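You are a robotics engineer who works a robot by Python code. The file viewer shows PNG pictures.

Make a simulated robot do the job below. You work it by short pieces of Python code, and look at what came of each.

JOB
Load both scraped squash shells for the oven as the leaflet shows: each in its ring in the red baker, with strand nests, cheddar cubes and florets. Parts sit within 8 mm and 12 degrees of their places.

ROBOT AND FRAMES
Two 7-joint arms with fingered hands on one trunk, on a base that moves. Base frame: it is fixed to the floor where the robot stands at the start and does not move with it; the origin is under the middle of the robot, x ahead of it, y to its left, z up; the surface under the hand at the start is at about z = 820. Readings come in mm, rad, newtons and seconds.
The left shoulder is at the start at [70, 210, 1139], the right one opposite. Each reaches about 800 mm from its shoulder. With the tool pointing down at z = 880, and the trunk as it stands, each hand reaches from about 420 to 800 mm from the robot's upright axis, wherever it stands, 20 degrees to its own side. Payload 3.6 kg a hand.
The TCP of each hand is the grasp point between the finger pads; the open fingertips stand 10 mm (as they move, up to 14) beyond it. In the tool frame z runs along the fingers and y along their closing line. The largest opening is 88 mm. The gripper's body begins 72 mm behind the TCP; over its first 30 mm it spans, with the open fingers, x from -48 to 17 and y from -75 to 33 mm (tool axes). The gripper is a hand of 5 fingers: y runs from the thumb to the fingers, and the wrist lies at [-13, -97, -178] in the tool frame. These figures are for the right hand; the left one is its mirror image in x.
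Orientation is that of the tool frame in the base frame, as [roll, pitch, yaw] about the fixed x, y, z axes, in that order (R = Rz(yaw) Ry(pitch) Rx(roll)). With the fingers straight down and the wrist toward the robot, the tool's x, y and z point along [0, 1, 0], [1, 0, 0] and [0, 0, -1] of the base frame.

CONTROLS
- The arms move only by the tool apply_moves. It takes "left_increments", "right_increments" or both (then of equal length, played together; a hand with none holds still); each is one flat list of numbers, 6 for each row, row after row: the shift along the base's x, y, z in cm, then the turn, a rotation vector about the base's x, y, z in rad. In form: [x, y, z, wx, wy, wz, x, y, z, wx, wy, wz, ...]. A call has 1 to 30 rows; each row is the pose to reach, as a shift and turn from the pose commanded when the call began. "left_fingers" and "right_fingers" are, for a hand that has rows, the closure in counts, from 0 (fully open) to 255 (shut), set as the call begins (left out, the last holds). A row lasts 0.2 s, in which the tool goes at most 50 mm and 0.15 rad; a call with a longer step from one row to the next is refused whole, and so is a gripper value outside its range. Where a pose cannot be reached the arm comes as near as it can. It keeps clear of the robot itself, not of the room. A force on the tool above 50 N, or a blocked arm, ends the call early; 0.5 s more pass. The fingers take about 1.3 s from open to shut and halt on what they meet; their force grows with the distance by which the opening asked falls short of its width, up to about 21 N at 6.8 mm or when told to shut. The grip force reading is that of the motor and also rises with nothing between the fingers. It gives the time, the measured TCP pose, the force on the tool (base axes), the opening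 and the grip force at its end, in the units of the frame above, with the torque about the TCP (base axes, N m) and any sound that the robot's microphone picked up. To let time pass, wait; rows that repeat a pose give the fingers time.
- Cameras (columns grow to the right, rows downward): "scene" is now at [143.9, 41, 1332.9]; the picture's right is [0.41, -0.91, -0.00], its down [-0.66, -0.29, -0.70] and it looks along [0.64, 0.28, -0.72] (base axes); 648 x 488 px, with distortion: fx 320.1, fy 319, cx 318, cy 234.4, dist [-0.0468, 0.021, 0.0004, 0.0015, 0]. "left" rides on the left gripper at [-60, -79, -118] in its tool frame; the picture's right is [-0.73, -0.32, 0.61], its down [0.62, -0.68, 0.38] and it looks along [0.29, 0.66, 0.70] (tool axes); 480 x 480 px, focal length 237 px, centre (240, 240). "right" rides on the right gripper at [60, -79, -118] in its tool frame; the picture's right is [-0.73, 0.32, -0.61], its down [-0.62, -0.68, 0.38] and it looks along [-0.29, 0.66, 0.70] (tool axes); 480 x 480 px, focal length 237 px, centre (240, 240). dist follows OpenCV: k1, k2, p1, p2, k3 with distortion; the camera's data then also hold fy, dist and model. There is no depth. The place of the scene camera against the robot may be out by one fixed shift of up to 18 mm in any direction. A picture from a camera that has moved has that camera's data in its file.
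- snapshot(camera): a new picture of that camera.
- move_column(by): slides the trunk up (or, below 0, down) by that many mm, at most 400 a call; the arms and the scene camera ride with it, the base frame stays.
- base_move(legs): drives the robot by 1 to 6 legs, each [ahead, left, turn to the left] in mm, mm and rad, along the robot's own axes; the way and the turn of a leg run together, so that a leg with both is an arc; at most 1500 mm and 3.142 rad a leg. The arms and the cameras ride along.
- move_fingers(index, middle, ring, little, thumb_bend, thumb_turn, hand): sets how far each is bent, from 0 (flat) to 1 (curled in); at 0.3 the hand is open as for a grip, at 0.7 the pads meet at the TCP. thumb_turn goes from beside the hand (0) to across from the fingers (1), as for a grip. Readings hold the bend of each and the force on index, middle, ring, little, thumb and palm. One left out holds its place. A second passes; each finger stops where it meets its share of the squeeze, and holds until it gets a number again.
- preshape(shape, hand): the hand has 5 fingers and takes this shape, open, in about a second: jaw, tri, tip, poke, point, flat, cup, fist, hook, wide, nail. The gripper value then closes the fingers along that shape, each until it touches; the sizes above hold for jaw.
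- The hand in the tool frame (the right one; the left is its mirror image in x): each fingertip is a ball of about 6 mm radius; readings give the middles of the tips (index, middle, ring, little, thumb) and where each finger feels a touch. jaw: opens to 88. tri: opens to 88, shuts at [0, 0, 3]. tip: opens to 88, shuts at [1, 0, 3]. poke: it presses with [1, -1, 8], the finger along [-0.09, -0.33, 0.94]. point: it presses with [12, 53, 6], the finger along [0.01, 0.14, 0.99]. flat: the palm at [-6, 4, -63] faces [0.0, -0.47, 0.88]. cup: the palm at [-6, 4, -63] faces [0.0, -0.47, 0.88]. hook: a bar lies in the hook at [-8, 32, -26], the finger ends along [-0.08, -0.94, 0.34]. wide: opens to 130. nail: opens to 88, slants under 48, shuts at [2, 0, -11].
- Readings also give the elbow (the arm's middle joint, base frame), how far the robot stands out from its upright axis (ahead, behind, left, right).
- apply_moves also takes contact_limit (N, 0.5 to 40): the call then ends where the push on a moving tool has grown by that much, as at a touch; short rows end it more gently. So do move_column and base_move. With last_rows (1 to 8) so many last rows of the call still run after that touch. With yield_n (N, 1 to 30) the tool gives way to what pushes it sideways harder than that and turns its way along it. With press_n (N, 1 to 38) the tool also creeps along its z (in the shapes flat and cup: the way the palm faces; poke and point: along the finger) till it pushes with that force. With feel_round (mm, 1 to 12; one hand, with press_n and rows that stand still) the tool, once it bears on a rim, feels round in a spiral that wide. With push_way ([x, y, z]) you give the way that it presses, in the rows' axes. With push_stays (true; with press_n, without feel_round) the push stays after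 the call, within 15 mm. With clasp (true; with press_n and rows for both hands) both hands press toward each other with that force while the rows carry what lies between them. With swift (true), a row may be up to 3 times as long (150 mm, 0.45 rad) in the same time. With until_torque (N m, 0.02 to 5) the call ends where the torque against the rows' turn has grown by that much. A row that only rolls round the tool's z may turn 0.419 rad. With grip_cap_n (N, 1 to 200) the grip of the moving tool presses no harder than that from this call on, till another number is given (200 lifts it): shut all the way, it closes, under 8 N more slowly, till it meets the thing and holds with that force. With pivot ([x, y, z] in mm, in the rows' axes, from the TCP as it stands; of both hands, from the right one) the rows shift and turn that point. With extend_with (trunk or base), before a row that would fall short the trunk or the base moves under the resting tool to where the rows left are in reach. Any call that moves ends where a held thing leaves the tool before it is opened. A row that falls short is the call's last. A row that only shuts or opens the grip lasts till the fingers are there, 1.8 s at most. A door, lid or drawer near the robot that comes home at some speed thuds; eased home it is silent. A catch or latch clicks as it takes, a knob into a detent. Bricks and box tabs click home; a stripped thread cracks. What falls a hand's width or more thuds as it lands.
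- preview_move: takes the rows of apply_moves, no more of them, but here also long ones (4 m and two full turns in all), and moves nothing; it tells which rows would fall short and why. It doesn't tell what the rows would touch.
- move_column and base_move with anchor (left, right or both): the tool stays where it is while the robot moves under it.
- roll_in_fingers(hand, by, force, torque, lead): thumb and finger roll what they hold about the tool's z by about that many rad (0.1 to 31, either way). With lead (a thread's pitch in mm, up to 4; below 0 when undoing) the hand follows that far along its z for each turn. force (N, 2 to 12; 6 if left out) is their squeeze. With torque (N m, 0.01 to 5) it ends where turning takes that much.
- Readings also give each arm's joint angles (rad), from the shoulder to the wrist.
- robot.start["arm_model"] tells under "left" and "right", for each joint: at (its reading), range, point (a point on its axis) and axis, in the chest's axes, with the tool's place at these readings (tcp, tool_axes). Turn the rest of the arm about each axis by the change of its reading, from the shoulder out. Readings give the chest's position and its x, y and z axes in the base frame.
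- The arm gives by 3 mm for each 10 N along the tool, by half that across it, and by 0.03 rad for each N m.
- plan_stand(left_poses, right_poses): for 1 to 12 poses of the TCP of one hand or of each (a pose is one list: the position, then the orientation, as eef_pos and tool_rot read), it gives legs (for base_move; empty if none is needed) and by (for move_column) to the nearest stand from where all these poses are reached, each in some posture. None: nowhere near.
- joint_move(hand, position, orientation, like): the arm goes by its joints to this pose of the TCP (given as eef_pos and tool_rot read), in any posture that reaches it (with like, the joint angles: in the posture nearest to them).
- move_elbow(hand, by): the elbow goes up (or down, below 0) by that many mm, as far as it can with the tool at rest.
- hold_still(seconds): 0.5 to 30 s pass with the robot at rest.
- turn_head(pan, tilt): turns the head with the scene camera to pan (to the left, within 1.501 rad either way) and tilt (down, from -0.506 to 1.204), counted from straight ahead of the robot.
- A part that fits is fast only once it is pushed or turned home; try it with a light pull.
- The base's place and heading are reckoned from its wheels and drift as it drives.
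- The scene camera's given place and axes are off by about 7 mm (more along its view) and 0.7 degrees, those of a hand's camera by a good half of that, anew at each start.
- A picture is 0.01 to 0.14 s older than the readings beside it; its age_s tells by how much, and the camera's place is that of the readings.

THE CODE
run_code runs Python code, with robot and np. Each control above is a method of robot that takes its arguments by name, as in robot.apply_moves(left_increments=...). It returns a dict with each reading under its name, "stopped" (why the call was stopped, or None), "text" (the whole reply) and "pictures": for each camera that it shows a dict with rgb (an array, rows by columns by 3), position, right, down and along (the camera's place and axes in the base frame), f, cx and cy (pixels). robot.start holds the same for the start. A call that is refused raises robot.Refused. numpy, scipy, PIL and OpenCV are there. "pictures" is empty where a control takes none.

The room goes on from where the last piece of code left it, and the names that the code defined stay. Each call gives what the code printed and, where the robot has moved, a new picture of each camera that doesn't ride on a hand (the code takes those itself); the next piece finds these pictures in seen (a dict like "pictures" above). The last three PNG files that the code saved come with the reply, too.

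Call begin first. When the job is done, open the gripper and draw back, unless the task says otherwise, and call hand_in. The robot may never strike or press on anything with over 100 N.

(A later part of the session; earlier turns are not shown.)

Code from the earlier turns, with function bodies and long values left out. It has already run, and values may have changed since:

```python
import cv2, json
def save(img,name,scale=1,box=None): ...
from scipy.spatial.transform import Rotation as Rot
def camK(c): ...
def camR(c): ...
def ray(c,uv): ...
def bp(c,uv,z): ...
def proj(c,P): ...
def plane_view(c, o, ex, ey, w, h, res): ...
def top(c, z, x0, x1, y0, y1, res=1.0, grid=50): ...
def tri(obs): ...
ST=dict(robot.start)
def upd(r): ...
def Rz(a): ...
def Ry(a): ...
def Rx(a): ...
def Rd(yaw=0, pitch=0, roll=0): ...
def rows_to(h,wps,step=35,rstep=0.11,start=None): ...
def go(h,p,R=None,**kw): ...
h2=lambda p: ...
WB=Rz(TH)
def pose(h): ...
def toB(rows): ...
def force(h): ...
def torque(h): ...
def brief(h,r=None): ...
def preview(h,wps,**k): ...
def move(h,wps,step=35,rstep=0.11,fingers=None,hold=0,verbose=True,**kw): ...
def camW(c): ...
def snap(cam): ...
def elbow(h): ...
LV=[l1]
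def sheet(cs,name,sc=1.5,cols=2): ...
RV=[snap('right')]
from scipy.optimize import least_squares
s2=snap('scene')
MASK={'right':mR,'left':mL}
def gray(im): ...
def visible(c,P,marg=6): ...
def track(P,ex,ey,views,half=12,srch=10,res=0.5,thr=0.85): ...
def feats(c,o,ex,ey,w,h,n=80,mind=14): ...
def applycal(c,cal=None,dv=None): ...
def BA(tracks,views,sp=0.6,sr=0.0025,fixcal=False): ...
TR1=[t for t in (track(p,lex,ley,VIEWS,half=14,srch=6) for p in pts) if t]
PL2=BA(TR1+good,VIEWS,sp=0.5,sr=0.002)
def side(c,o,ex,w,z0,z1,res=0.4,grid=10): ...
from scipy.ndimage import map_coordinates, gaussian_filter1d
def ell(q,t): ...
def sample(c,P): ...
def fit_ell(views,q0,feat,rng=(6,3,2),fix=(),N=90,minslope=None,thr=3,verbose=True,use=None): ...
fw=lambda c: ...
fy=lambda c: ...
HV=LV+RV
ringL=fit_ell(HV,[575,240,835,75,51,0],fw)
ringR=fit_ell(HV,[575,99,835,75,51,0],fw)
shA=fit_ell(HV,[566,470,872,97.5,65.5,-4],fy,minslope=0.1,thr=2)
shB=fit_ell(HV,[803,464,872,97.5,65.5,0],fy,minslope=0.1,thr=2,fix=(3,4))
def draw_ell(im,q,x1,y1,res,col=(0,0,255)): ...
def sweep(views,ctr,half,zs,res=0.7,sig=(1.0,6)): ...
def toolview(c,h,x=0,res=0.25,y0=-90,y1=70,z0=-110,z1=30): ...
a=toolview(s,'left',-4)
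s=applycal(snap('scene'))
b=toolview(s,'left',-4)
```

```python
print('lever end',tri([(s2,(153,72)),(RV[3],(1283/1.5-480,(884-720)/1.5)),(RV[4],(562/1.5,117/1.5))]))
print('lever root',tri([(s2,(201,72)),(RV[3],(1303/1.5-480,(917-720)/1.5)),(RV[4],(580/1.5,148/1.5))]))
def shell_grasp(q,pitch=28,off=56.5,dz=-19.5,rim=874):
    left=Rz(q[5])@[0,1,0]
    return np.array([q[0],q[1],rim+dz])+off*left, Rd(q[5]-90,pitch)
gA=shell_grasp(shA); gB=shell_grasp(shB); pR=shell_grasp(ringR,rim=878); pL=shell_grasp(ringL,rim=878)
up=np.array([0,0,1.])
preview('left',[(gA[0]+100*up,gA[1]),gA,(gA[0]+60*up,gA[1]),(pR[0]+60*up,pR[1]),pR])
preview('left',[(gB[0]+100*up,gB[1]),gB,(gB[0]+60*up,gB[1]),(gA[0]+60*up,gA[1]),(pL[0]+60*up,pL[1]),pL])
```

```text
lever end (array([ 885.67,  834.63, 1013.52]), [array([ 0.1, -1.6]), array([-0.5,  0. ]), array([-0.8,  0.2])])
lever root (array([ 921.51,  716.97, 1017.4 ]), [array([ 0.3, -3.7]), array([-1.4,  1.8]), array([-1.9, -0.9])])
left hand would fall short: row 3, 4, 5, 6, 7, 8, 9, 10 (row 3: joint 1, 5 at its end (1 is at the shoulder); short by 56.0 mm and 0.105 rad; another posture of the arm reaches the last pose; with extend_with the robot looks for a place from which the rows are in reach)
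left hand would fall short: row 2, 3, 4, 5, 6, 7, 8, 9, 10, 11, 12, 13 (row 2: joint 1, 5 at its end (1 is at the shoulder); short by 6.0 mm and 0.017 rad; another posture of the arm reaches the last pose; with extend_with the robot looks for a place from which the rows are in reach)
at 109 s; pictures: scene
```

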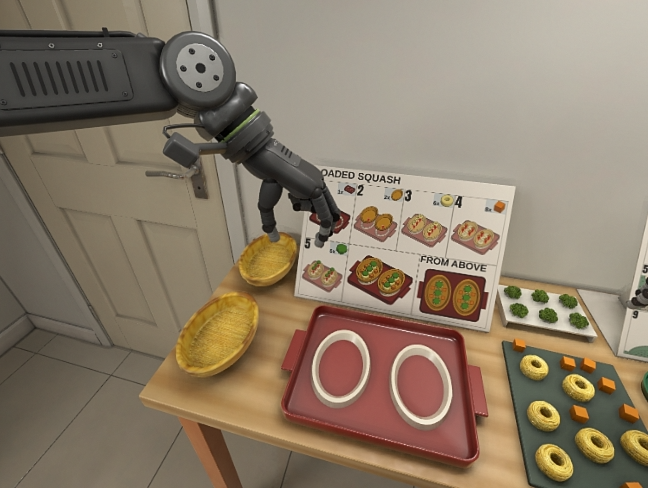

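```python
AM=robot.start['arm_model']
def chest():
    A=np.array(ST['chest axes']).T
    return WB.T@np.array(ST['chest position']), WB.T@A
def rod(a,t):
    K=np.array([[0,-a[2],a[1]],[a[2],0,-a[0]],[-a[1],a[0],0]]); return np.eye(3)+np.sin(t)*K+(1-np.cos(t))*K@K
AMn={h:dict(at=np.array(m['at']),ax=np.array(m['axis'])/np.linalg.norm(m['axis'],axis=1)[:,None],pt=np.array(m['point']),rng=np.array(m['range']),tcp=np.array(m['tcp']),T=np.array(m['tool_axes']).T) for h,m in AM.items()}
def fk(h,q,ch=None):
    m=AMn[h]; t,R=ch if ch is not None else chest(); pts=[];axs=[]
    for i in range(7):
        pts.append(R@m['pt'][i]+t); axs.append(R@m['ax'][i])
        Ri=rod(m['ax'][i],q[i]-m['at'][i]); t=t+R@(m['pt'][i]-Ri@m['pt'][i]); R=R@Ri
    return R@m['tcp']+t,R@m['T'],np.array(pts),np.array(axs)
for h in('left','right'):
    p,R,pts,_=fk(h,ST[h+'_joint angles']); print(p-pose(h)[0],Rot.from_matrix(R@pose(h)[1].T).as_rotvec(),pts[3]-elbow(h))
def ik(h,p,R,q0,ch=None,it=80,center=0.15):
    m=AMn[h]; lo,hi=m['rng'].T; q=np.clip(np.array(q0,float),lo,hi); ch=ch or chest()
    for k in range(it):
        pp,RR,pts,ax=fk(h,q,ch); e=np.r_[(p-pp)/300,Rot.from_matrix(R@RR.T).as_rotvec()]
        J=np.vstack([np.cross(ax,pp-pts).T/300,ax.T]); Ji=J.T@np.linalg.inv(J@J.T+1e-3*np.eye(6))
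        g=0.05/np.maximum(q-lo,0.05)**1.5-0.05/np.maximum(hi-q,0.05)**1.5
        dq=Ji@e+(center if k<it-10 else 0)*(np.eye(7)-np.linalg.pinv(J)@J)@np.clip(g*3,-1,1)
        q=np.clip(q+dq*min(1,0.3/max(1e-9,np.abs(dq).max())),lo,hi)
    pp,RR,pts,ax=fk(h,q,ch); err=np.linalg.norm(p-pp)+300*np.linalg.norm(Rot.from_matrix(R@RR.T).as_rotvec())
    return q,err,np.minimum(q-lo,hi-q).min(),pts
def postures(h,p,R,ch=None,n=30):
    lo,hi=AMn[h]['rng'].T; rs=np.random.RandomState(0); sols=[]
    for i in range(n):
        q,e,mg,pts=ik(h,p,R,rs.uniform(lo,hi),ch)
        if e<2 and all(np.abs(q-s_[0]).max()>0.5 for s_ in sols): sols.append((q,mg,pts))
    sols.sort(key=lambda x:-x[1])
    for q,mg,pts in sols[:4]: print('  q',q,'margin %.2f'%mg,'elbow',pts[3].round(),'wrist',pts[5].round())
    return sols
print(chest()[0],ST['left_joint angles'])
for nm,g in(('A',gA),('B',gB),('R',pR),('L',pL)):
    print(nm); postures('left',*g)
```

```text
[-2.22 -0.93  1.91] [ 0. -0. -0.] [ 2.69 -1.26  2.57]
[-2.27 -1.05  1.94] [ 0. -0.  0.] [ 0.66 -0.27 -3.22]
[  81.05  183.2  1134.7 ] [-0.723, 2.353, 1.005, 1.782, 2.527, -1.019, -0.695]
A
B
R
  q [ 1.3   0.58 -1.7   1.51 -0.58  0.58  1.72] margin 0.84 elbow [ 410.  536. 1058.] wrist [589. 321. 970.]
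  q [ 0.94  0.54 -1.16  1.51 -1.16  0.82  2.04] margin 0.59 elbow [380. 526. 981.] wrist [589. 321. 970.]
  q [ 0.91  0.52 -1.11  1.51  1.93 -0.86 -1.09] margin 0.56 elbow [377. 522. 973.] wrist [589. 321. 970.]
  q [ 1.72  0.38 -2.38  1.51 -2.55 -0.58 -2.26] margin 0.18 elbow [ 441.  488. 1159.] wrist [589. 322. 970.]
L
  q [ 1.27  0.88 -1.65  1.51 -0.48  0.85  1.51] margin 0.57 elbow [ 356.  610. 1068.] wrist [590. 464. 970.]
  q [ 0.86  0.82 -1.03  1.51  2.2  -1.04 -1.36] margin 0.38 elbow [332. 599. 997.] wrist [590. 464. 970.]
  q [ 1.74  0.71 -2.41  1.51 -2.86 -0.81 -2.15] margin 0.00 elbow [ 394.  578. 1155.] wrist [590. 464. 970.]
at 109 s; pictures: none, as the robot has not moved
```

```python
def chest_at(u,v,z,hd): return np.array([u,v,z]),Rz(hd)
q0=[1.27,0.88,-1.65,1.51,-0.48,0.85,1.51]
for u,v,z,hd in [(100,350,1135,0),(100,420,1135,0),(120,480,1135,0),(120,450,1135,-15),(120,500,1135,-25),(120,450,1200,-15),(100,550,1135,-20)]:
    ch=chest_at(u,v,z,hd); q=q0; print(u,v,z,hd)
    for nm,g in(('R',pR),('L',pL),('A',gA),('B',gB)):
        q,e,mg,pts=ik('left',*g,q,ch,it=120); print('   ',nm,'err %.1f marg %.2f'%(e,mg),q,pts[3].round(),pts[5].round())
```

```text
100 350 1135 0
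    R err 0.0 marg 0.53 [ 1.34  0.13 -1.78  1.3  -0.62  0.36  1.9 ] [ 465.  571. 1059.] [589. 321. 970.]
    L err 0.0 marg 0.88 [ 1.28  0.55 -1.69  1.57 -0.69  0.5   1.83] [ 431.  695. 1053.] [590. 464. 970.]
    A err 0.0 marg 0.38 [ 1.18  1.02 -1.56  1.51 -0.51  1.03  1.43] [ 340.  805. 1066.] [591. 694. 966.]
    B err 99.0 marg 0.12 [ 1.29  0.36 -1.49  0.33 -0.48  1.3   1.33] [ 454.  640. 1057.] [735. 676. 983.]
100 420 1135 0
    R err 0.0 marg 0.30 [ 1.27 -0.1  -1.7   1.04 -0.77  0.42  2.  ] [ 455.  571. 1043.] [589. 321. 970.]
    L err 0.0 marg 0.75 [ 1.32  0.35 -1.74  1.47 -0.67  0.41  1.88] [ 454.  708. 1056.] [590. 464. 970.]
    A err 0.0 marg 0.53 [ 1.16  0.91 -1.53  1.59 -0.6   0.88  1.56] [ 362.  854. 1053.] [591. 694. 966.]
    B err 80.8 marg 0.13 [ 1.28  0.27 -1.45  0.39 -0.52  1.29  1.39] [ 459.  685. 1053.] [742. 682. 980.]
120 480 1135 0
    R err 0.0 marg 0.10 [ 1.24 -0.3  -1.68  0.84 -0.83  0.43  2.03] [ 455.  572. 1039.] [589. 321. 970.]
    L err 0.0 marg 0.59 [ 1.37  0.19 -1.84  1.43 -0.61  0.29  1.91] [ 486.  720. 1068.] [590. 464. 970.]
    A err 0.0 marg 0.70 [ 1.17  0.83 -1.57  1.7  -0.69  0.71  1.69] [ 397.  897. 1047.] [591. 694. 966.]
    B err 52.5 marg 0.00 [ 1.29  0.01 -1.38  0.03 -0.6   1.41  1.34] [ 484.  665. 1057.] [764. 688. 975.]
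120 450 1135 -15
    R err 0.0 marg 0.58 [ 1.47  0.17 -1.98  1.38 -0.06  0.07  1.58] [ 540.  582. 1093.] [589. 321. 970.]
    L err 0.0 marg 0.57 [ 1.48  0.62 -2.    1.77 -0.07  0.1   1.42] [ 533.  719. 1101.] [590. 464. 970.]
    A err 0.0 marg 0.61 [ 0.86  1.29 -1.31  1.9  -0.61  0.69  1.57] [ 400.  890. 1069.] [591. 694. 966.]
    B err 0.0 marg 0.03 [ 1.23  0.5  -1.39  0.33 -0.52  1.38  1.36] [ 530.  683. 1047.] [811. 689. 966.]
120 500 1135 -25
    R err 0.0 marg 0.60 [ 1.46  0.27 -1.96  1.4   0.23 -0.02  1.31] [ 565.  586. 1093.] [589. 321. 970.]
    L err 0.0 marg 0.61 [ 1.45  0.74 -1.95  1.83  0.46 -0.02  0.89] [ 568.  727. 1095.] [590. 464. 970.]
    A err 0.0 marg 0.48 [ 0.71  1.44 -1.23  2.03 -0.51  0.51  1.5 ] [ 442.  913. 1091.] [591. 694. 966.]
    B err 0.0 marg 0.33 [ 1.18  0.88 -1.45  0.85 -0.41  1.08  1.45] [ 545.  772. 1055.] [811. 689. 966.]
120 450 1200 -15
    R err 0.0 marg 0.55 [ 1.25  0.15 -1.87  1.22 -0.3   0.13  1.61] [ 523.  577. 1096.] [589. 321. 970.]
    L err 0.0 marg 0.70 [ 1.24  0.6  -1.87  1.63 -0.28  0.15  1.45] [ 521.  714. 1105.] [590. 464. 970.]
    A err 0.0 marg 0.73 [ 0.75  1.19 -1.33  1.75 -0.55  0.68  1.38] [ 407.  875. 1104.] [591. 694. 966.]
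    B err 28.0 marg 0.00 [ 1.15  0.34 -1.26  0.03 -0.6   1.41  1.19] [ 526.  638. 1088.] [791. 686. 974.]
100 550 1135 -20
    R err 0.0 marg 0.36 [ 1.36 -0.04 -1.84  0.92 -0.53  0.24  2.  ] [ 500.  584. 1065.] [589. 321. 970.]
    L err 0.0 marg 0.60 [ 1.47  0.43 -1.96  1.54 -0.09  0.07  1.54] [ 540.  723. 1096.] [590. 464. 970.]
    A err 0.0 marg 0.62 [ 1.04  1.15 -1.49  1.9  -0.7   0.49  1.75] [ 450.  932. 1062.] [591. 694. 966.]
    B err 1.5 marg 0.07 [ 1.21  0.35 -0.89  0.19 -1.    1.34  1.42] [ 530.  706. 1049.] [810. 689. 966.]
at 109 s; pictures: none, as the robot has not moved
```

```python
print('leg foot',bp(s2,[(250,397),(264,395),(262,385)],0))
for z in (150,250,350):
    print(z,bp(LV[4],[((1317-720)/1.5,(1030-720)/1.5),((1430-720)/1.5,(922-720)/1.5),((1435-720)/1.5,(1145-720)/1.5)],z).round(),bp(s2,[(283,458),(245,485),(375,485)],z).round())
print('table corner',bp(s2,[(166,288)],820))
for u,v,z,hd in [(90,500,1135,-28),(70,520,1135,-32),(90,530,1135,-30),(90,500,1100,-28)]:
    ch=chest_at(u,v,z,hd); q=q0; print(u,v,z,hd)
    for nm,g in(('R',pR),('L',pL),('A',gA),('B',gB)):
        q,e,mg,pts=ik('left',*g,q,ch,it=120); print('   ',nm,'err %.1f marg %.2f'%(e,mg),q,pts[3].round(),pts[5].round())
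```

```text
leg foot [[456.22 541.96   0.  ]
 [479.29 493.2    0.  ]
 [511.15 515.34   0.  ]]
150 [[249. -33. 150.]
 [-96. -93. 150.]
 [279. 318. 150.]] [[299. 332. 150.]
 [203. 415. 150.]
 [316.  49. 150.]]
250 [[274.  18. 250.]
 [-35. -35. 250.]
 [302. 334. 250.]] [[292. 321. 250.]
 [204. 397. 250.]
 [308.  62. 250.]]
350 [[300.  70. 350.]
 [ 26.  23. 350.]
 [324. 350. 350.]] [[285. 309. 350.]
 [205. 378. 350.]
 [299.  74. 350.]]
table corner [[434.08 560.49 820.  ]]
90 500 1135 -28
    R err 0.0 marg 0.60 [ 1.46  0.34 -1.96  1.34  0.01  0.06  1.53] [ 545.  583. 1094.] [589. 321. 970.]
    L err 0.0 marg 0.59 [ 1.47  0.79 -1.98  1.77  0.09  0.06  1.29] [ 546.  722. 1102.] [590. 464. 970.]
    A err 0.0 marg 0.57 [ 0.66  1.47 -1.17  1.94 -0.42  0.57  1.43] [ 429.  900. 1097.] [591. 694. 966.]
    B err 0.0 marg 0.19 [ 1.18  0.8  -1.43  0.58 -0.4   1.23  1.39] [ 535.  729. 1052.] [811. 689. 966.]
70 520 1135 -32
    R err 0.0 marg 0.63 [ 1.45  0.38 -1.94  1.27 -0.11  0.1   1.65] [ 532.  582. 1090.] [589. 321. 970.]
    L err 0.0 marg 0.61 [ 1.46  0.83 -1.95  1.71 -0.05  0.08  1.43] [ 538.  721. 1100.] [590. 464. 970.]
    A err 0.0 marg 0.60 [ 0.62  1.49 -1.14  1.91 -0.35  0.56  1.39] [ 432.  899. 1102.] [591. 694. 966.]
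    B err 0.0 marg 0.09 [ 1.17  0.75 -1.32  0.37 -0.47  1.32  1.38] [ 531.  702. 1048.] [811. 689. 966.]
90 530 1135 -30
    R err 0.0 marg 0.60 [ 1.46  0.29 -1.96  1.26  0.01  0.06  1.56] [ 543.  583. 1092.] [589. 321. 970.]
    L err 0.0 marg 0.60 [ 1.47  0.76 -1.97  1.73  0.21  0.02  1.19] [ 556.  724. 1100.] [590. 464. 970.]
    A err 0.0 marg 0.54 [ 0.69  1.45 -1.2   1.97 -0.45  0.49  1.49] [ 446.  914. 1093.] [591. 694. 966.]
    B err 0.0 marg 0.27 [ 1.18  0.84 -1.46  0.67 -0.37  1.14  1.42] [ 540.  754. 1054.] [811. 689. 966.]
90 500 1100 -28
    R err 0.0 marg 0.55 [ 1.58  0.35 -2.02  1.41  0.09  0.04  1.55] [ 548.  585. 1091.] [589. 321. 970.]
    L err 0.0 marg 0.51 [ 1.62  0.8  -2.06  1.82  0.14  0.05  1.33] [ 548.  723. 1098.] [590. 464. 970.]
    A err 0.0 marg 0.51 [ 0.7   1.52 -1.13  2.   -0.46  0.58  1.55] [ 423.  906. 1077.] [591. 694. 966.]
    B err 0.0 marg 0.23 [ 1.26  0.88 -1.48  0.71 -0.39  1.19  1.47] [ 534.  749. 1037.] [811. 689. 966.]
at 109 s; pictures: none, as the robot has not moved
```

```python
tB=np.zeros(3)
def toW(p): return WB.T@(np.array(p,float)-tB)
def pose(h): return toW(ST[h+'_eef_pos']), WB.T@Rot.from_euler('xyz',ST[h+'_tool_rot']).as_matrix()
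def elbow(h): return toW(ST[h+'_elbow'])
def chest(): return toW(ST['chest position']), WB.T@np.array(ST['chest axes']).T
def camW(c):
    c=dict(c); c['position']=toW(c['position'])
    for k in('right','down','along'): c[k]=WB.T@np.array(c[k],float)
    return c
_snap=snap
def snap(cam): return applycal(_snap(cam))
m=PL2[:len(TR1)].mean(0); n=np.linalg.svd(PL2[:len(TR1)]-m)[2][2]; n*=-np.sign(n[0]); lex=np.cross([0,0,1],n);lex/=np.linalg.norm(lex); ley=np.cross(lex,n)
MAP=[]
for P,t in zip(PL2,TR1):
    best=max(t,key=lambda o:np.linalg.svd(proj(o[0],[P+lex,P+ley])-proj(o[0],[P]))[1].min())[0]
    MAP.append((P,cv2.GaussianBlur(gray(plane_view(best,P-14*lex-14*ley,lex,ley,57,57,0.5)),(0,0),1.5)))
def match_map(c,srch):
    out=[];M=int((14+srch)*2)
    for P,T in MAP:
        cor=np.array([P+a*14*lex+b*14*ley for a in(-1,1) for b in(-1,1)])
        if not visible(c,cor,2): continue
        I=cv2.GaussianBlur(gray(plane_view(c,P-M*.5*(lex+ley),lex,ley,2*M+1,2*M+1,.5)),(0,0),1.5)
        m=cv2.matchTemplate(I,T,cv2.TM_CCOEFF_NORMED); _,mx,_,(j,i)=cv2.minMaxLoc(m)
        if mx<0.85 or not(0<i<m.shape[0]-1 and 0<j<m.shape[1]-1): continue
        dj=0.5*(m[i,j-1]-m[i,j+1])/(m[i,j-1]-2*m[i,j]+m[i,j+1]); di=0.5*(m[i-1,j]-m[i+1,j])/(m[i-1,j]-2*m[i,j]+m[i+1,j])
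        out.append((P,proj(c,P+(j+dj-(M-28))*.5*lex+(i+di-(M-28))*.5*ley)[0]))
    return out
def xf_cam(c,Rm,t):
    for d in (c,c['nom']):
        d['position']=Rm@d['position']+t
        for k in('right','down','along'): d[k]=Rm@d[k]
    if 'tcp' in c: c['tcp']=(Rm@c['tcp'][0]+t,Rm@c['tcp'][1])
def reloc(cs,apply=True):
    global WB,tB
    ctr=np.array([650,200,0.])
    for srch in ((25,5) if apply else (8,)):
        ms=[match_map(c,srch) for c in cs]
        def T(x): Rm=Rz(x[2]); return Rm,ctr-Rm@ctr+[x[0],x[1],0]
        def res(x):
            Rm,t=T(x); return np.concatenate([(proj(c,(np.array([a for a,b in m_])-t)@Rm)-np.array([b for a,b in m_])).ravel() for c,m_ in zip(cs,ms) if m_])
        s_=least_squares(res,np.zeros(3),loss='soft_l1',f_scale=0.5); print('reloc',s_.x,[len(m_) for m_ in ms],'med %.2f'%np.median(np.abs(s_.fun)))
        if apply:
            Rm,t=T(s_.x)
            for c in cs: xf_cam(c,Rm,t)
            WB=WB@Rm.T; tB=tB-WB@t
upd(robot.base_move(legs=[[25,336,0],[0,0,-0.506]])); print(ST['stopped'],chest())
upd(robot.turn_head(pan=0.35,tilt=0.75))
s=snap('scene'); l=snap('left'); brief('left');brief('right')
reloc([s],apply=False);
save(l['rgb'],'a.png',1.5)
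```

```text
None (array([ 104.4 ,  524.52, 1133.6 ]), array([[ 0.87,  0.49,  0.  ],
       [-0.49,  0.87, -0.  ],
       [-0.  ,  0.  ,  1.  ]]))
left pos [ 562.8  402.4 1130.1] yaw -109.1 z [ 0.01 -0.   -1.  ] F [-0.   0.8  0.6] w 42.4 gf 0.1 stopped None
right pos [ 373.8  -20.1 1041.1] yaw -19.0 z [ 0. -0. -1.] F [-0.3  0.1  0. ] w 86.7 gf 0.0 stopped None
Traceback (most recent call last):
  File "code25", line 50, in <module>
    reloc([s],apply=False);
    ~~~~~^^^^^^^^^^^^^^^^^
  File "code25", line 42, in reloc
    s_=least_squares(res,np.zeros(3),loss='soft_l1',f_scale=0.5); print('reloc',s_.x,[len(m_) for m_ in ms],'med %.2f'%np.median(np.abs(s_.fun)))
  File "code25", line 41, in res
    Rm,t=T(x); return np.concatenate([(proj(c,(np.array([a for a,b in m_])-t)@Rm)-np.array([b for a,b in m_])).ravel() for c,m_ in zip(cs,ms) if m_])
                      ~~~~~~~~~~~~~~^^^^^^^^^^^^^^^^^^^^^^^^^^^^^^^^^^^^^^^^^^^^^^^^^^^^^^^^^^^^^^^^^^^^^^^^^^^^^^^^^^^^^^^^^^^^^^^^^^^^^^^^^^^^^^^^^
ValueError: need at least one array to concatenate
at 114 s; pictures: scene
```

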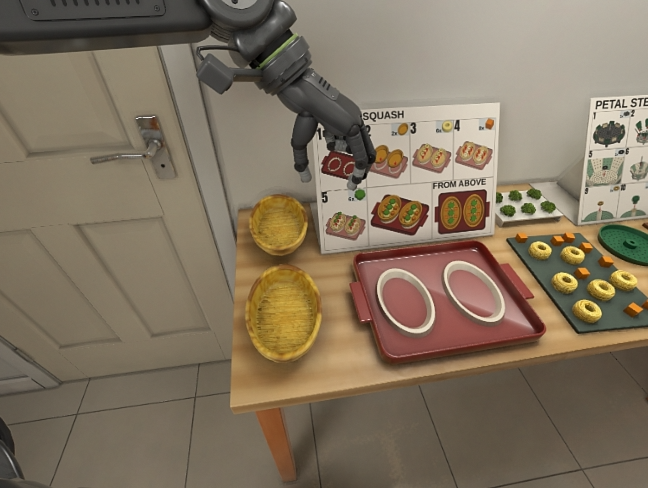

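```python
def jmove(h,p,R,like):
    r=upd(robot.joint_move(hand=h,position=(WB@np.array(p,float)+tB).tolist(),orientation=Rot.from_matrix(WB@R).as_euler('xyz').tolist(),like=[float(x) for x in like])); brief(h); print(ST[h+'_joint angles'],elbow(h)); return r
reloc([s])
P_,R_=np.array([580,450,1080.]),Rd(-65,20)
q,e,mg,pts=ik('left',P_,R_,[1.3,0.9,-1.7,1.7,-0.3,0.4,1.4]); print(q,e,mg,pts.round(),ST['left_joint angles'])
jmove('left',P_,R_,q)
l=snap('left'); save(l['rgb'],'a.png',1.5); reloc([l],apply=False)
```

```text
reloc [  5.87 -11.92  -0.1 ] [66] med 0.13
reloc [-0.   -0.04  0.  ] [66] med 0.12
[ 2.97  0.83 -2.57  2.5   0.56 -0.01  1.63] 328.09399159641873 0.0 [[ 238.  604. 1134.]
 [ 271.  663. 1134.]
 [ 314.  717. 1196.]
 [ 430.  820. 1346.]
 [ 452.  727. 1328.]
 [ 450.  544. 1251.]
 [ 450.  494. 1230.]] [-0.723, 2.353, 1.005, 1.782, 2.527, -1.019, -0.695]
left pos [ 579.8  451.7 1079.4] yaw -64.8 z [ 0.15 -0.31 -0.94] F [-1.2  0.6 -0.4] w 42.4 gf 0.0 stopped None
[1.609, 1.384, -1.354, 2.41, 1.286, -0.836, 0.572] [ 491.14  881.87 1161.7 ]
reloc [-3.15  3.7   0.01] [30] med 0.14
at 118 s; pictures: scene, a.png
```

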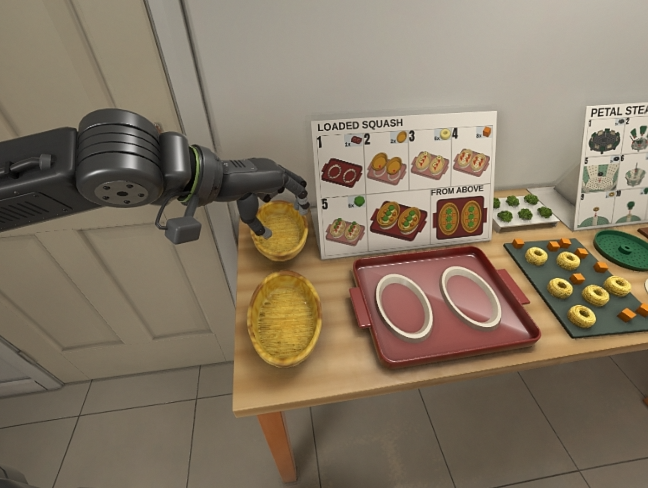

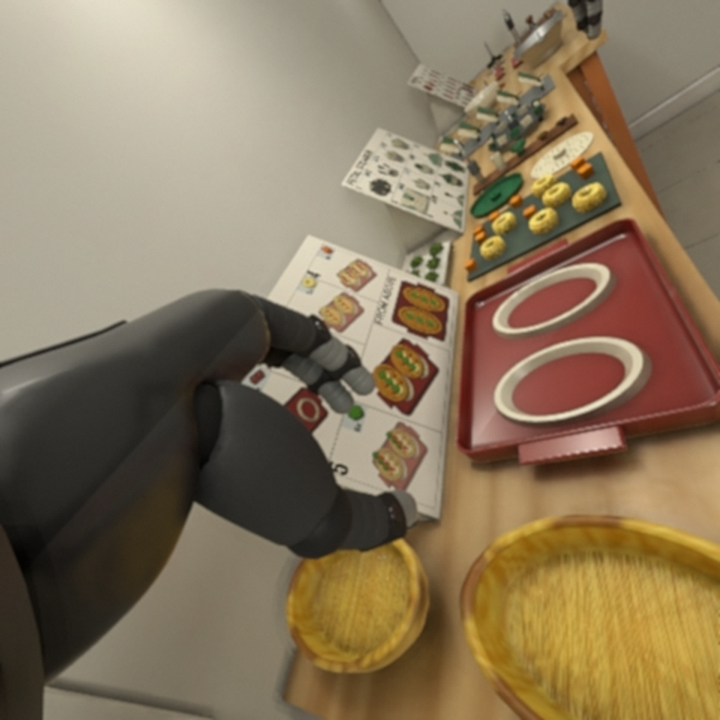

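```python
go('left',[600,470,1010],Rd(-55,10),hold=2); l2=snap('left')
reloc([l,l2]); print(ST['left_joint angles'],elbow('left'))
preview('left',[(gA[0]+100*up,gA[1]),gA,(gA[0]+60*up,gA[1]),(pR[0]+60*up,pR[1]),pR])
preview('left',[(gB[0]+100*up,gB[1]),gB,(gB[0]+60*up,gB[1]),(gA[0]+60*up,gA[1]),(pL[0]+60*up,pL[1]),pL])
```

```text
left pos [ 602.1  469.3 1010.7] yaw -54.9 z [ 0.1  -0.14 -0.99] F [ 0.5  0.5 -0.7] w 42.4 gf 0.0 stopped None
reloc [-3.39  4.09 -0.12] [30, 55] med 0.16
reloc [ 0.01 -0.01  0.01] [30, 55] med 0.16
[1.501, 1.337, -1.422, 2.374, 1.107, -0.976, 0.733] [ 497.49  874.41 1148.4 ]
every row is in reach
every row is in reach
at 120 s; pictures: scene
```

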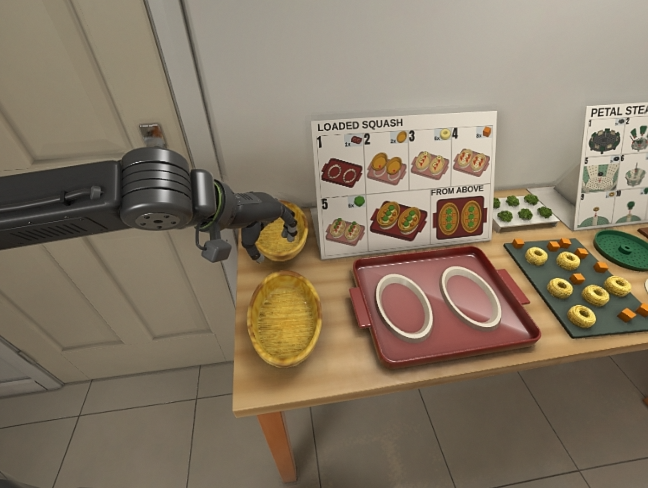

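```python
def overlay(c,items,sc=2,box=None):
    im=cv2.resize(np.asarray(c['rgb']).astype(np.uint8),None,fx=sc,fy=sc,interpolation=cv2.INTER_CUBIC)
    for P,col in items:
        for uv in proj(c,P):
            if abs(uv).max()<5000: cv2.circle(im,(int(round((uv[0]+.5)*sc-.5)),int(round((uv[1]+.5)*sc-.5))),1 if len(P)>8 else 3,col,-1)
    if box: im=im[box[1]*sc:box[3]*sc,box[0]*sc:box[2]*sc]
    return im
TT=np.linspace(0,2*np.pi,100)
def tips(h): p,R=pose(h); return np.array(ST[h+'_fingertips'])@R.T+p
app=np.array([0,0.26,0.966])
move('left',[(gA[0]+120*up,gA[1]),(gA[0]+55*app,gA[1])],hold=2)
print(ST['left_joint angles'],elbow('left'),tips('left'))
l=snap('left')
save(overlay(l,[(ell(shA,TT)[0],(0,0,255)),(ell(ringL,TT)[0],(0,0,255)),(tips('left'),(255,0,0))]),'a.png')
```

```text
left pos [566.3 539.7 909.6] yaw -94.0 z [-0.03 -0.47 -0.88] F [-0.4  0.3 -0.3] w 42.4 gf 0.0 stopped None
[1.236, 1.6, -1.703, 2.107, 2.726, -0.52, -1.642] [ 435.39  928.82 1141.  ] [[557.64 514.01 920.27]
 [571.41 512.96 918.82]
 [589.21 565.47 947.79]
 [599.61 568.43 952.13]
 [568.04 562.61 893.75]]
at 123 s; pictures: scene, a.png
```

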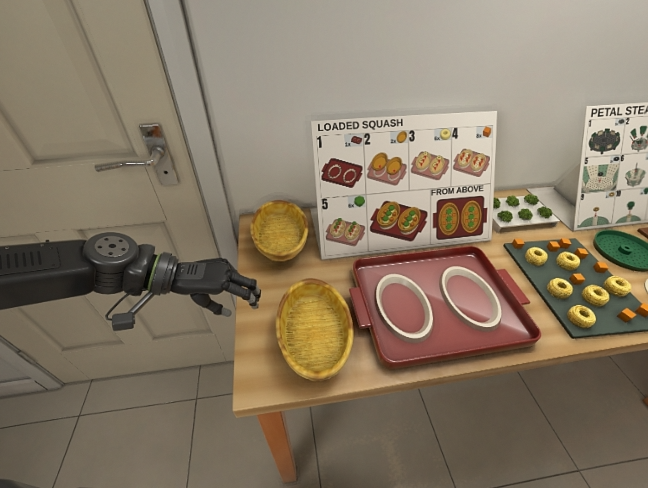

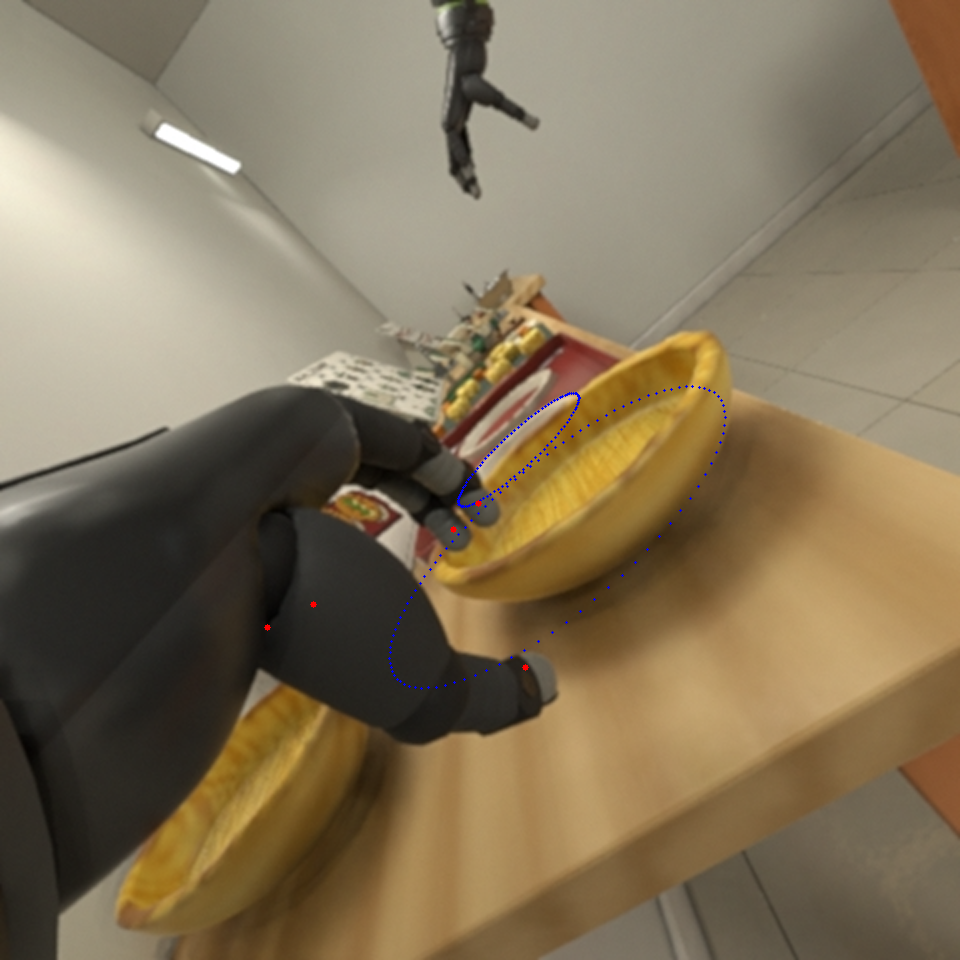

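```python
print([k for k in ST if k not in robot.start], {k:ST[k] for k in ST if 'sound' in k or 'heard' in k})
print(ST['left_joint angles'],chest()[0])
p,R=pose('left')
r=go('left',p+[0,0,40],None,step=8,hold=1); print(r['text'][:1500])
l3=snap('left'); s=snap('scene')
sheet([draw_ell(draw_ell(top(s,874,420,920,0,620,0.7),shA,920,620,.7),shB,920,620,.7),draw_ell(draw_ell(top(s,835,420,920,0,620,0.7),ringL,920,620,.7),ringR,920,620,.7)],'a.png')
```

```text
["right joints allow a turn about the tool's z of", 'left_mean force', 'right_mean force', "left joints allow a turn about the tool's z of"] {}
[1.236, 1.6, -1.703, 2.107, 2.726, -0.52, -1.642] [ 108.08  518.13 1151.9 ]
left pos [564.  539.4 947.7] yaw -94.0 z [-0.03 -0.47 -0.88] F [-0.   0.5  0.6] w 42.4 gf 0.1 stopped None
time_s: 124.0
left_eef_pos: [445.6, 643.8, 947.7]
left_tool_rot: [2.653, -0.003, 0.128]
left_ft_force: [-0.1, 0.5, 0.6]
left_torque: [-0.03, 0.02, 0.01]
left_gripper_width: 42.4
left_grip_force: 0.1
left_shape: tri
left_bend: [0.5, 0.5, 0.95, 0.96, 0.51, 1.0]
left_finger forces: [0.1, 0.0, 0.1, 0.0, 0.0, 0.1]
left_fingertips: [[-6.9, 28.2, 2.9], [6.9, 27.6, 4.3], [21.3, -6.1, -46.4], [31.5, -7.3, -51.9], [0.1, -27.7, 3.2]]
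left_joint angles: [1.272, 1.648, -1.613, 2.161, 2.613, -0.564, -1.438]
left_elbow: [233.6, 1004.3, 1148.4]
right_eef_pos: [370.8, 52.2, 1041.3]
right_tool_rot: [3.141, 0.002, 1.432]
right_ft_force: [-0.2, 0.7, 0.1]
right_torque: [-0.02, -0.01, 0.01]
right_gripper_width: 86.7
right_grip_force: 0.1
right_shape: jaw
right_bend: [0.32, 0.3, 0.3, 0.3, 0.33, 0.97]
right_finger forces: [0.1, 0.0, 0.0, 0.0, 0.1, 0.1]
right_fingertips: [[4.6, 45.3, 2.7], [-9.8, 49.5, 2.6], [-23.7, 51.1, -0.1], [-35.8, 48.0, -16.0], [-0.6, -50.0, 1.4]]
right_joint angles: [1.941, 1.389, -1.761, 1.97, 1.429, -1.114, 0.454]
right_elbow: [-13.4, 5.9, 1175.9]
left joints allow a turn about the tool's z of: [2.618, -0.349]
trunk travel left (down, up): [-688.0, 252.0]
robot x, y, heading: [-0.3, 535.6, -0.317]
stands out: [567.0, 267.0, 582.0, 573.0]
chest position: [2.5, 534.4, 1151.8]
chest axes: [[0.9507, -0.3103, -0.0016], [0.3103, 0.9507, 0.0], [0.0015, -0.0005, 1.0]]
head pan, tilt: [0.353, 0.749]
at 124 s; pictures: scene, a.png
```

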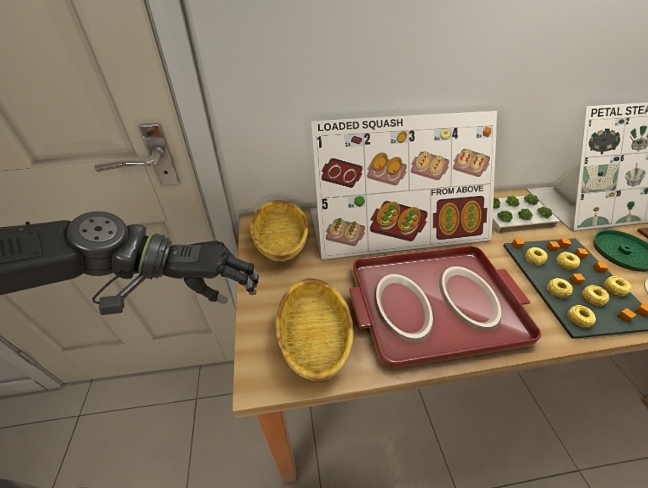

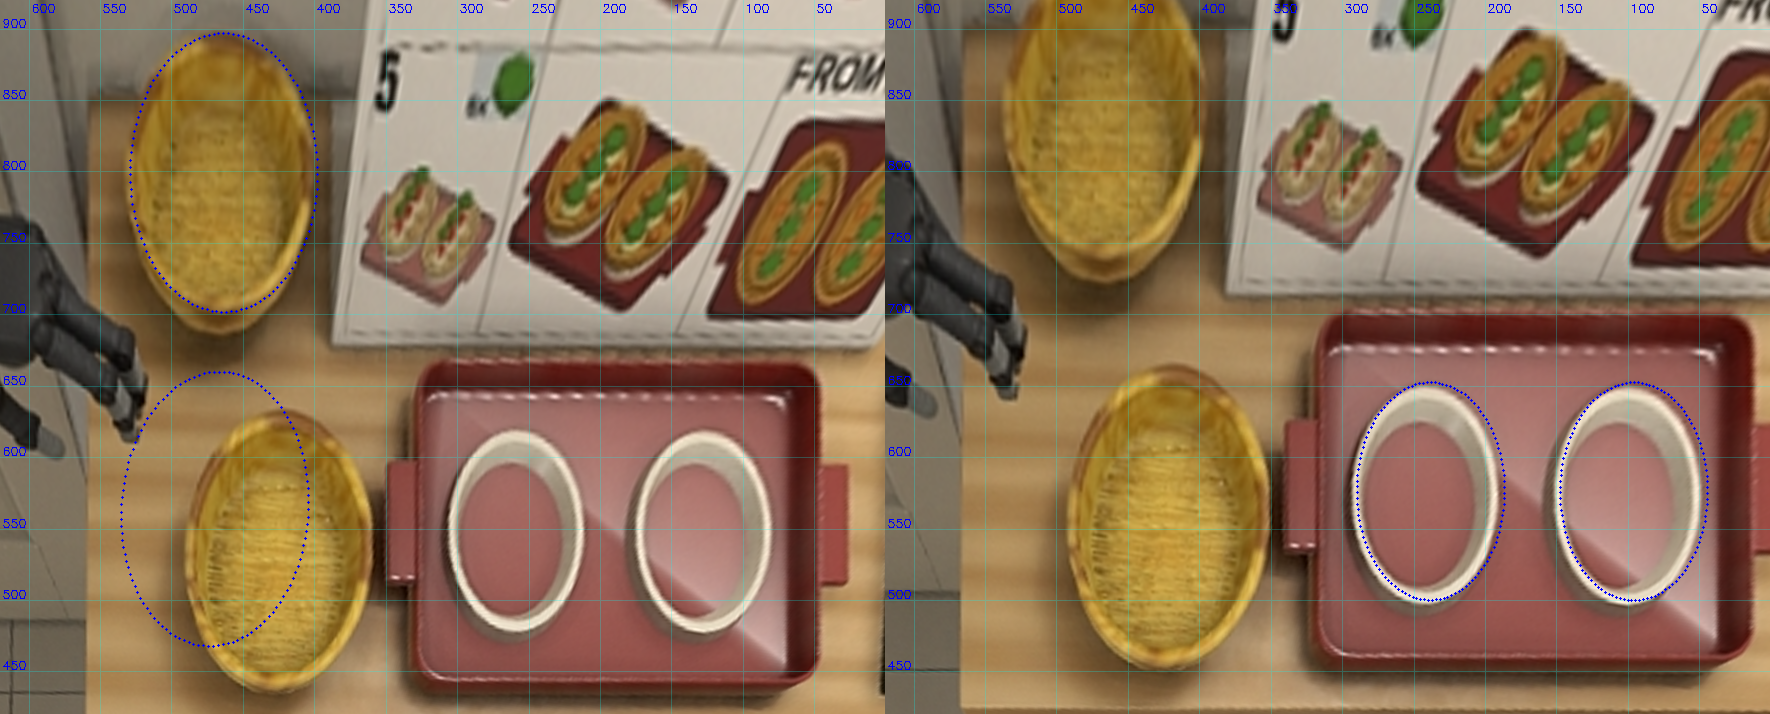

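```python
shA0=shA.copy(); shA[0]-=28; shA[1]-=46; gA=shell_grasp(shA)
def simpath(h,q,wps,ch=None,step=15,start=None):
    ch=ch or chest(); p0,R0,_,_=fk(h,q,ch); rows=rows_to(h,wps,step,0.05,start=(p0,R0)); Q=[np.array(q,float)];E=[];PT=[]
    for r in rows:
        q,e,mg,pts=ik(h,p0+r[:3]*10,Rot.from_rotvec(r[3:]).as_matrix()@R0,q,ch,it=8,center=0); Q.append(q);E.append(e);PT.append(pts)
    Q=np.array(Q); lo,hi=AMn[h]['rng'].T
    print('   err %.1f margin %.2f maxstep %.2f |q6|min %.2f'%(max(E),np.minimum(Q-lo,hi-Q).min(),np.abs(np.diff(Q,axis=0)).max(),np.abs(Q[:,5]).min()),Q[0],Q[-1],'elbow',PT[-1][3].round())
    return Q,np.array(PT)
for u,v,z,hd in [(104,524,1150,-29),(100,430,1135,0),(100,400,1135,-5),(100,360,1135,0)]:
    ch=chest_at(u,v,z,hd); print(u,v,hd)
    q,e,mg,pts=ik('left',gA[0]+100*up,gA[1],[1.16,0.91,-1.53,1.59,-0.6,0.88,1.56],ch,it=40,center=0.05); print('  ',e)
    simpath('left',q,[gA,(gA[0]+50*up,gA[1]),(pR[0]+50*up,pR[1]),pR],ch)
```

```text
104 524 -29
   7.728465337383357e-13
   err 0.0 margin 0.27 maxstep 0.10 |q6|min 0.01 [ 1.23  1.48 -1.53  2.25 -0.87  0.39  2.12] [ 1.37  0.3  -1.87  1.29 -1.11  0.05  2.58] elbow [ 553.  589. 1083.]
100 430 0
   7.782869515436551e-13
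   err 0.0 margin 0.27 maxstep 0.07 |q6|min 0.38 [ 1.39  0.92 -1.57  1.87 -0.69  0.74  1.93] [ 1.25 -0.13 -1.67  0.99 -0.81  0.44  2.01] elbow [ 452.  570. 1040.]
100 400 -5
   3.1689521816230076e-13
   err 0.0 margin 0.51 maxstep 0.05 |q6|min 0.32 [ 1.33  1.14 -1.51  1.94 -0.66  0.79  1.88] [ 1.29  0.11 -1.71  1.25 -0.87  0.34  2.12] elbow [ 479.  582. 1046.]
100 360 0
   4.810957175811895e-13
   err 0.0 margin 0.51 maxstep 0.05 |q6|min 0.39 [ 1.35  1.08 -1.51  1.83 -0.61  0.9   1.8 ] [ 1.28  0.11 -1.7   1.26 -0.82  0.4   2.03] elbow [ 461.  574. 1044.]
at 124 s; pictures: none, as the robot has not moved
```

```python
p,R=pose('left'); go('left',[560,520,1080],None,step=20)
upd(robot.base_move(legs=[[0,0,0.49],[0,-140,0]])); print(ST['stopped'],chest()[0]); brief('left')
upd(robot.turn_head(pan=0.0,tilt=0.8))
s=snap('scene'); reloc([s])
P_,R_=np.array([540,490,1090.]),Rd(-70,25)
q,e,mg,pts=ik('left',P_,R_,[1.35,1.08,-1.51,1.83,-0.61,0.9,1.8],it=40,center=0.03); print(q,e,mg,pts[3].round(),ST['left_joint angles'])
if e<1: jmove('left',P_,R_,q)
```

```text
left pos [ 562.2  520.8 1079. ] yaw -94.0 z [-0.03 -0.47 -0.88] F [-0.1  0.4  1.1] w 42.4 gf 0.0 stopped None
None [ 106.58  375.3  1151.6 ]
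left pos [ 504.6  590.7 1079. ] yaw -65.8 z [ 0.2  -0.43 -0.88] F [ 0.1 -0.1 -0.4] w 42.4 gf 0.1 stopped None
reloc [ 1.46 -0.14  0.2 ] [82] med 0.08
reloc [ 0.01 -0.03  0.01] [82] med 0.07
[ 1.78  1.26 -1.61  2.17 -1.    0.65  2.66] 5.275771903898197e-13 0.3401535022352338 [ 302.  864. 1177.] [1.414, 1.644, -1.276, 2.227, 2.414, -0.749, -0.85]
left pos [ 541.5  490.1 1090.2] yaw -70.2 z [ 0.14 -0.4  -0.91] F [-1.  -0.5  0.2] w 42.7 gf 0.0 stopped None
[1.784, 1.26, -1.604, 2.178, -0.998, 0.651, 2.662] [ 300.02  863.38 1176.6 ]
at 134 s; pictures: scene
```

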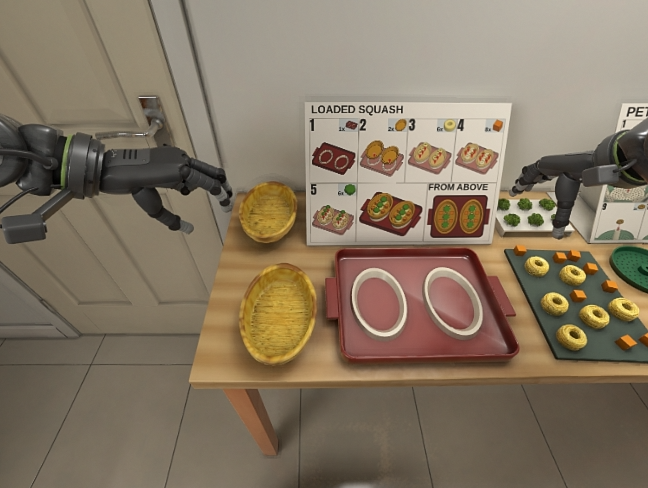

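```python
go('right',[540,-90,1070],Rd(10))
l1=snap('left')
go('left',[550,500,1020],Rd(-75,22),step=20,rstep=0.06,hold=2); l2=snap('left'); print(ST['left_joint angles'])
go('left',[545,510,980],Rd(-92,28),step=20,rstep=0.06,hold=2); l3=snap('left'); print(ST['left_joint angles'])
reloc([l1,l2])
l3=snap('left')
shA=fit_ell([l1,l2,l3],[536,424,875,97,65.4,-3.5],fy,minslope=0.1,thr=2,fix=(2,3,4))
sheet([overlay(c,[(ell(shA,TT)[0],(0,0,255)),(ell(ringL,TT)[0],(0,0,255)),(ell(ringR,TT)[0],(0,0,255))]) for c in (l1,l3)],'a.png')
```

```text
right pos [ 540.6  -92.6 1070.9] yaw 9.8 z [-0.  0. -1.] F [-0.7 -0.3 -0.3] w 86.7 gf 0.0 stopped None
left pos [ 548.7  499.6 1021.8] yaw -74.6 z [ 0.1  -0.36 -0.93] F [ 0.2 -0.4 -0.5] w 42.7 gf 0.1 stopped None
[1.621, 1.239, -1.635, 2.11, -0.956, 0.649, 2.407]
left pos [545.6 510.4 978.4] yaw -92.1 z [-0.03 -0.47 -0.88] F [-0.1  0.2 -0.7] w 42.7 gf 0.0 stopped None
[1.375, 1.162, -1.525, 1.873, -0.588, 0.906, 1.796]
reloc [-3.29  3.19  0.15] [22, 5] med 0.13
reloc [-0.12  0.23 -0.06] [22, 4] med 0.11
[535.49 420.15 875.    97.    65.4   -3.66] n 113 views 3 med 0.69
at 138 s; pictures: scene, a.png
```

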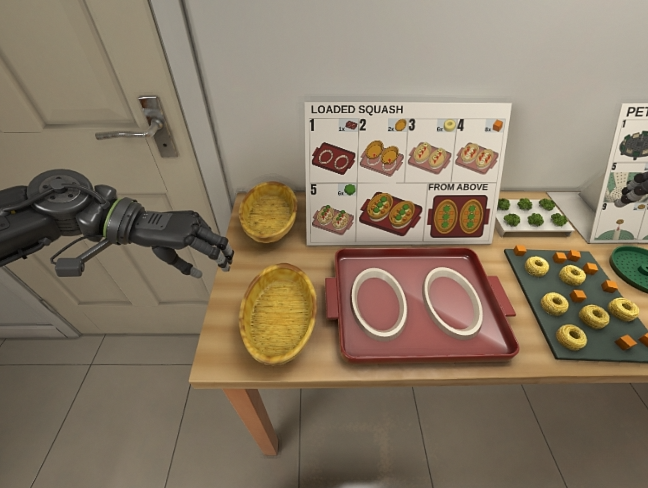

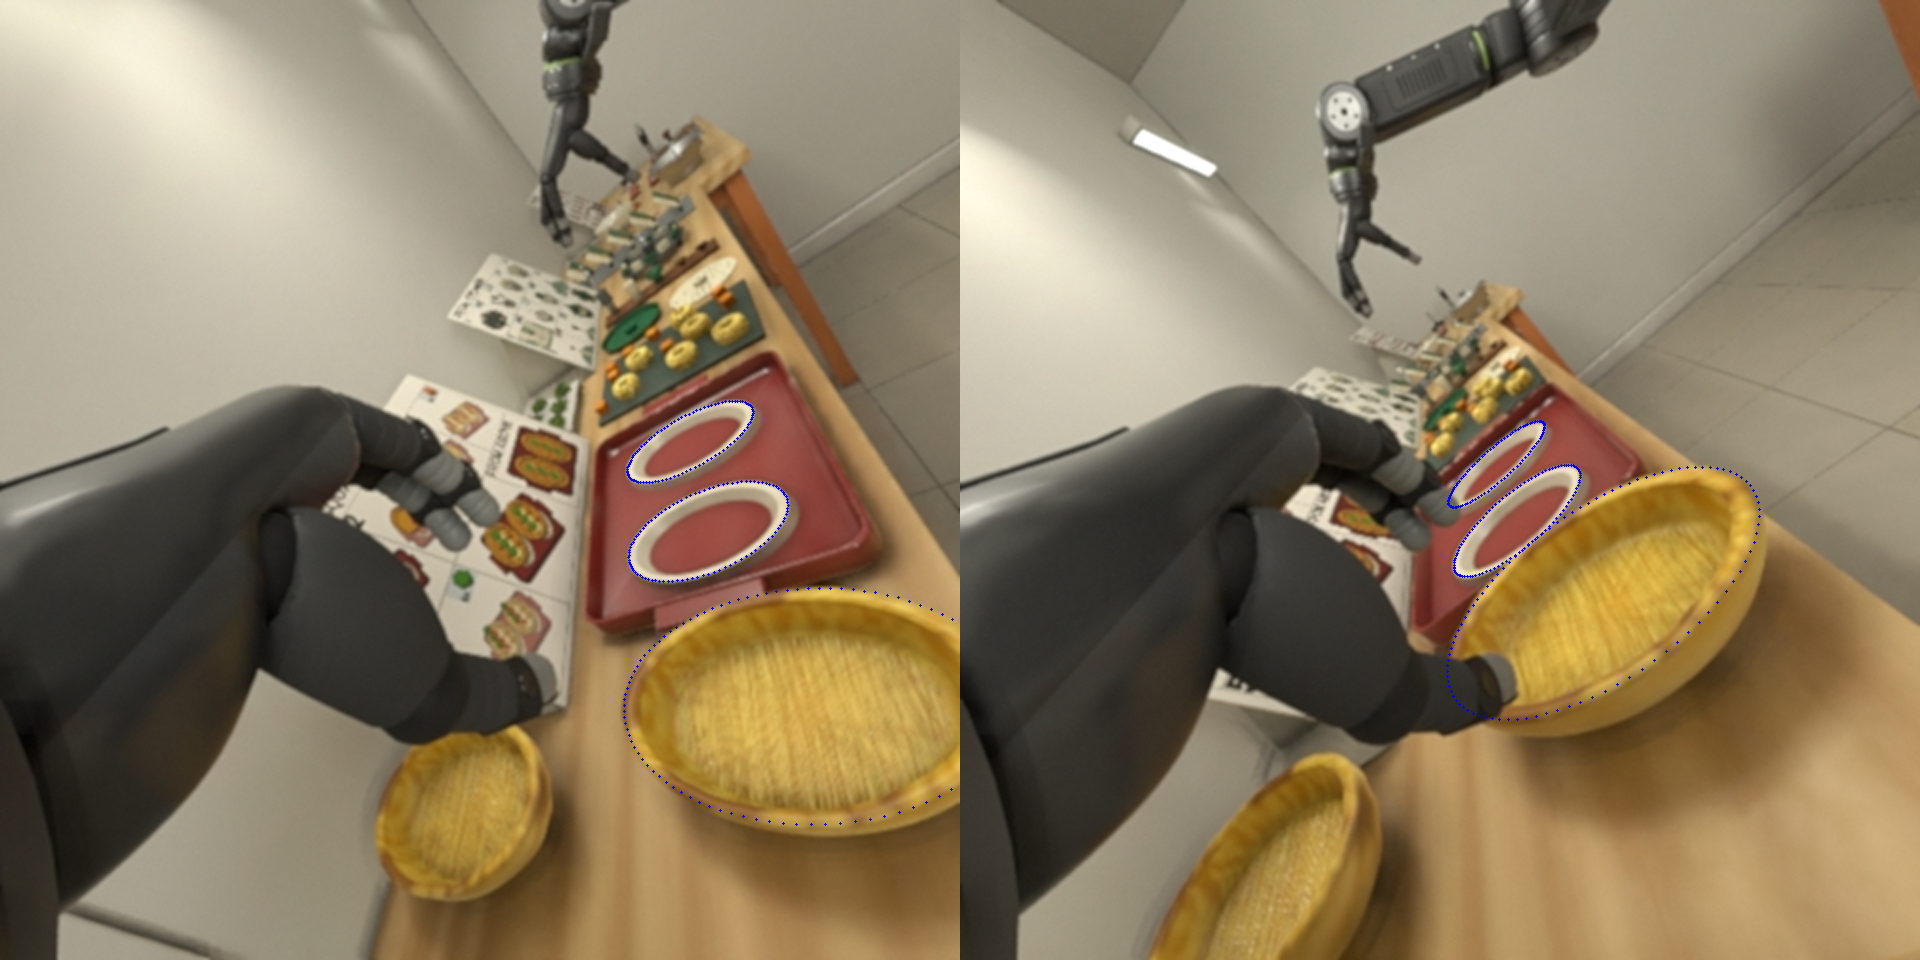

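```python
gA=shell_grasp(shA)
def settle(h,p,R,tol=1.2,n=2,**kw):
    for i in range(n):
        pp,RR=pose(h)
        if np.linalg.norm(pp-p)<tol and np.linalg.norm(Rot.from_matrix(R@RR.T).as_rotvec())<0.01: break
        go(h,p,R,hold=1,verbose=False,**kw)
go('left',gA[0]+50*app,gA[1],step=15,hold=2)
l=snap('left'); chk=fit_ell([l],shA,fy,minslope=0.1,thr=2,fix=(2,3,4,5))
if np.linalg.norm(chk[:2]-shA[:2])<4:
    r=go('left',gA[0],gA[1],step=6,hold=2,contact_limit=4); print(tips('left'),ST['left_finger forces'])
    l=snap('left')
save(overlay(l,[(ell(shA,TT)[0],(0,0,255)),(tips('left'),(255,0,0))]),'a.png')
```

```text
left pos [537.3 491.  903.6] yaw -93.5 z [-0.02 -0.46 -0.89] F [-0.2 -0.3 -0.4] w 42.7 gf 0.1 stopped None
[536.5  418.64 875.    97.    65.4   -3.66] n 23 views 1 med 0.85
left pos [539.9 475.1 854.4] yaw -94.1 z [-0.03 -0.47 -0.88] F [ 0.3  1.5 -0.3] w 42.7 gf 0.1 stopped None
[[531.16 449.47 865.24]
 [544.92 448.37 863.76]
 [562.98 500.98 892.38]
 [573.4  503.93 896.68]
 [541.67 497.89 838.41]] [0.0, 0.0, 0.2, 0.1, 0.0, 0.1]
at 143 s; pictures: scene, a.png
```

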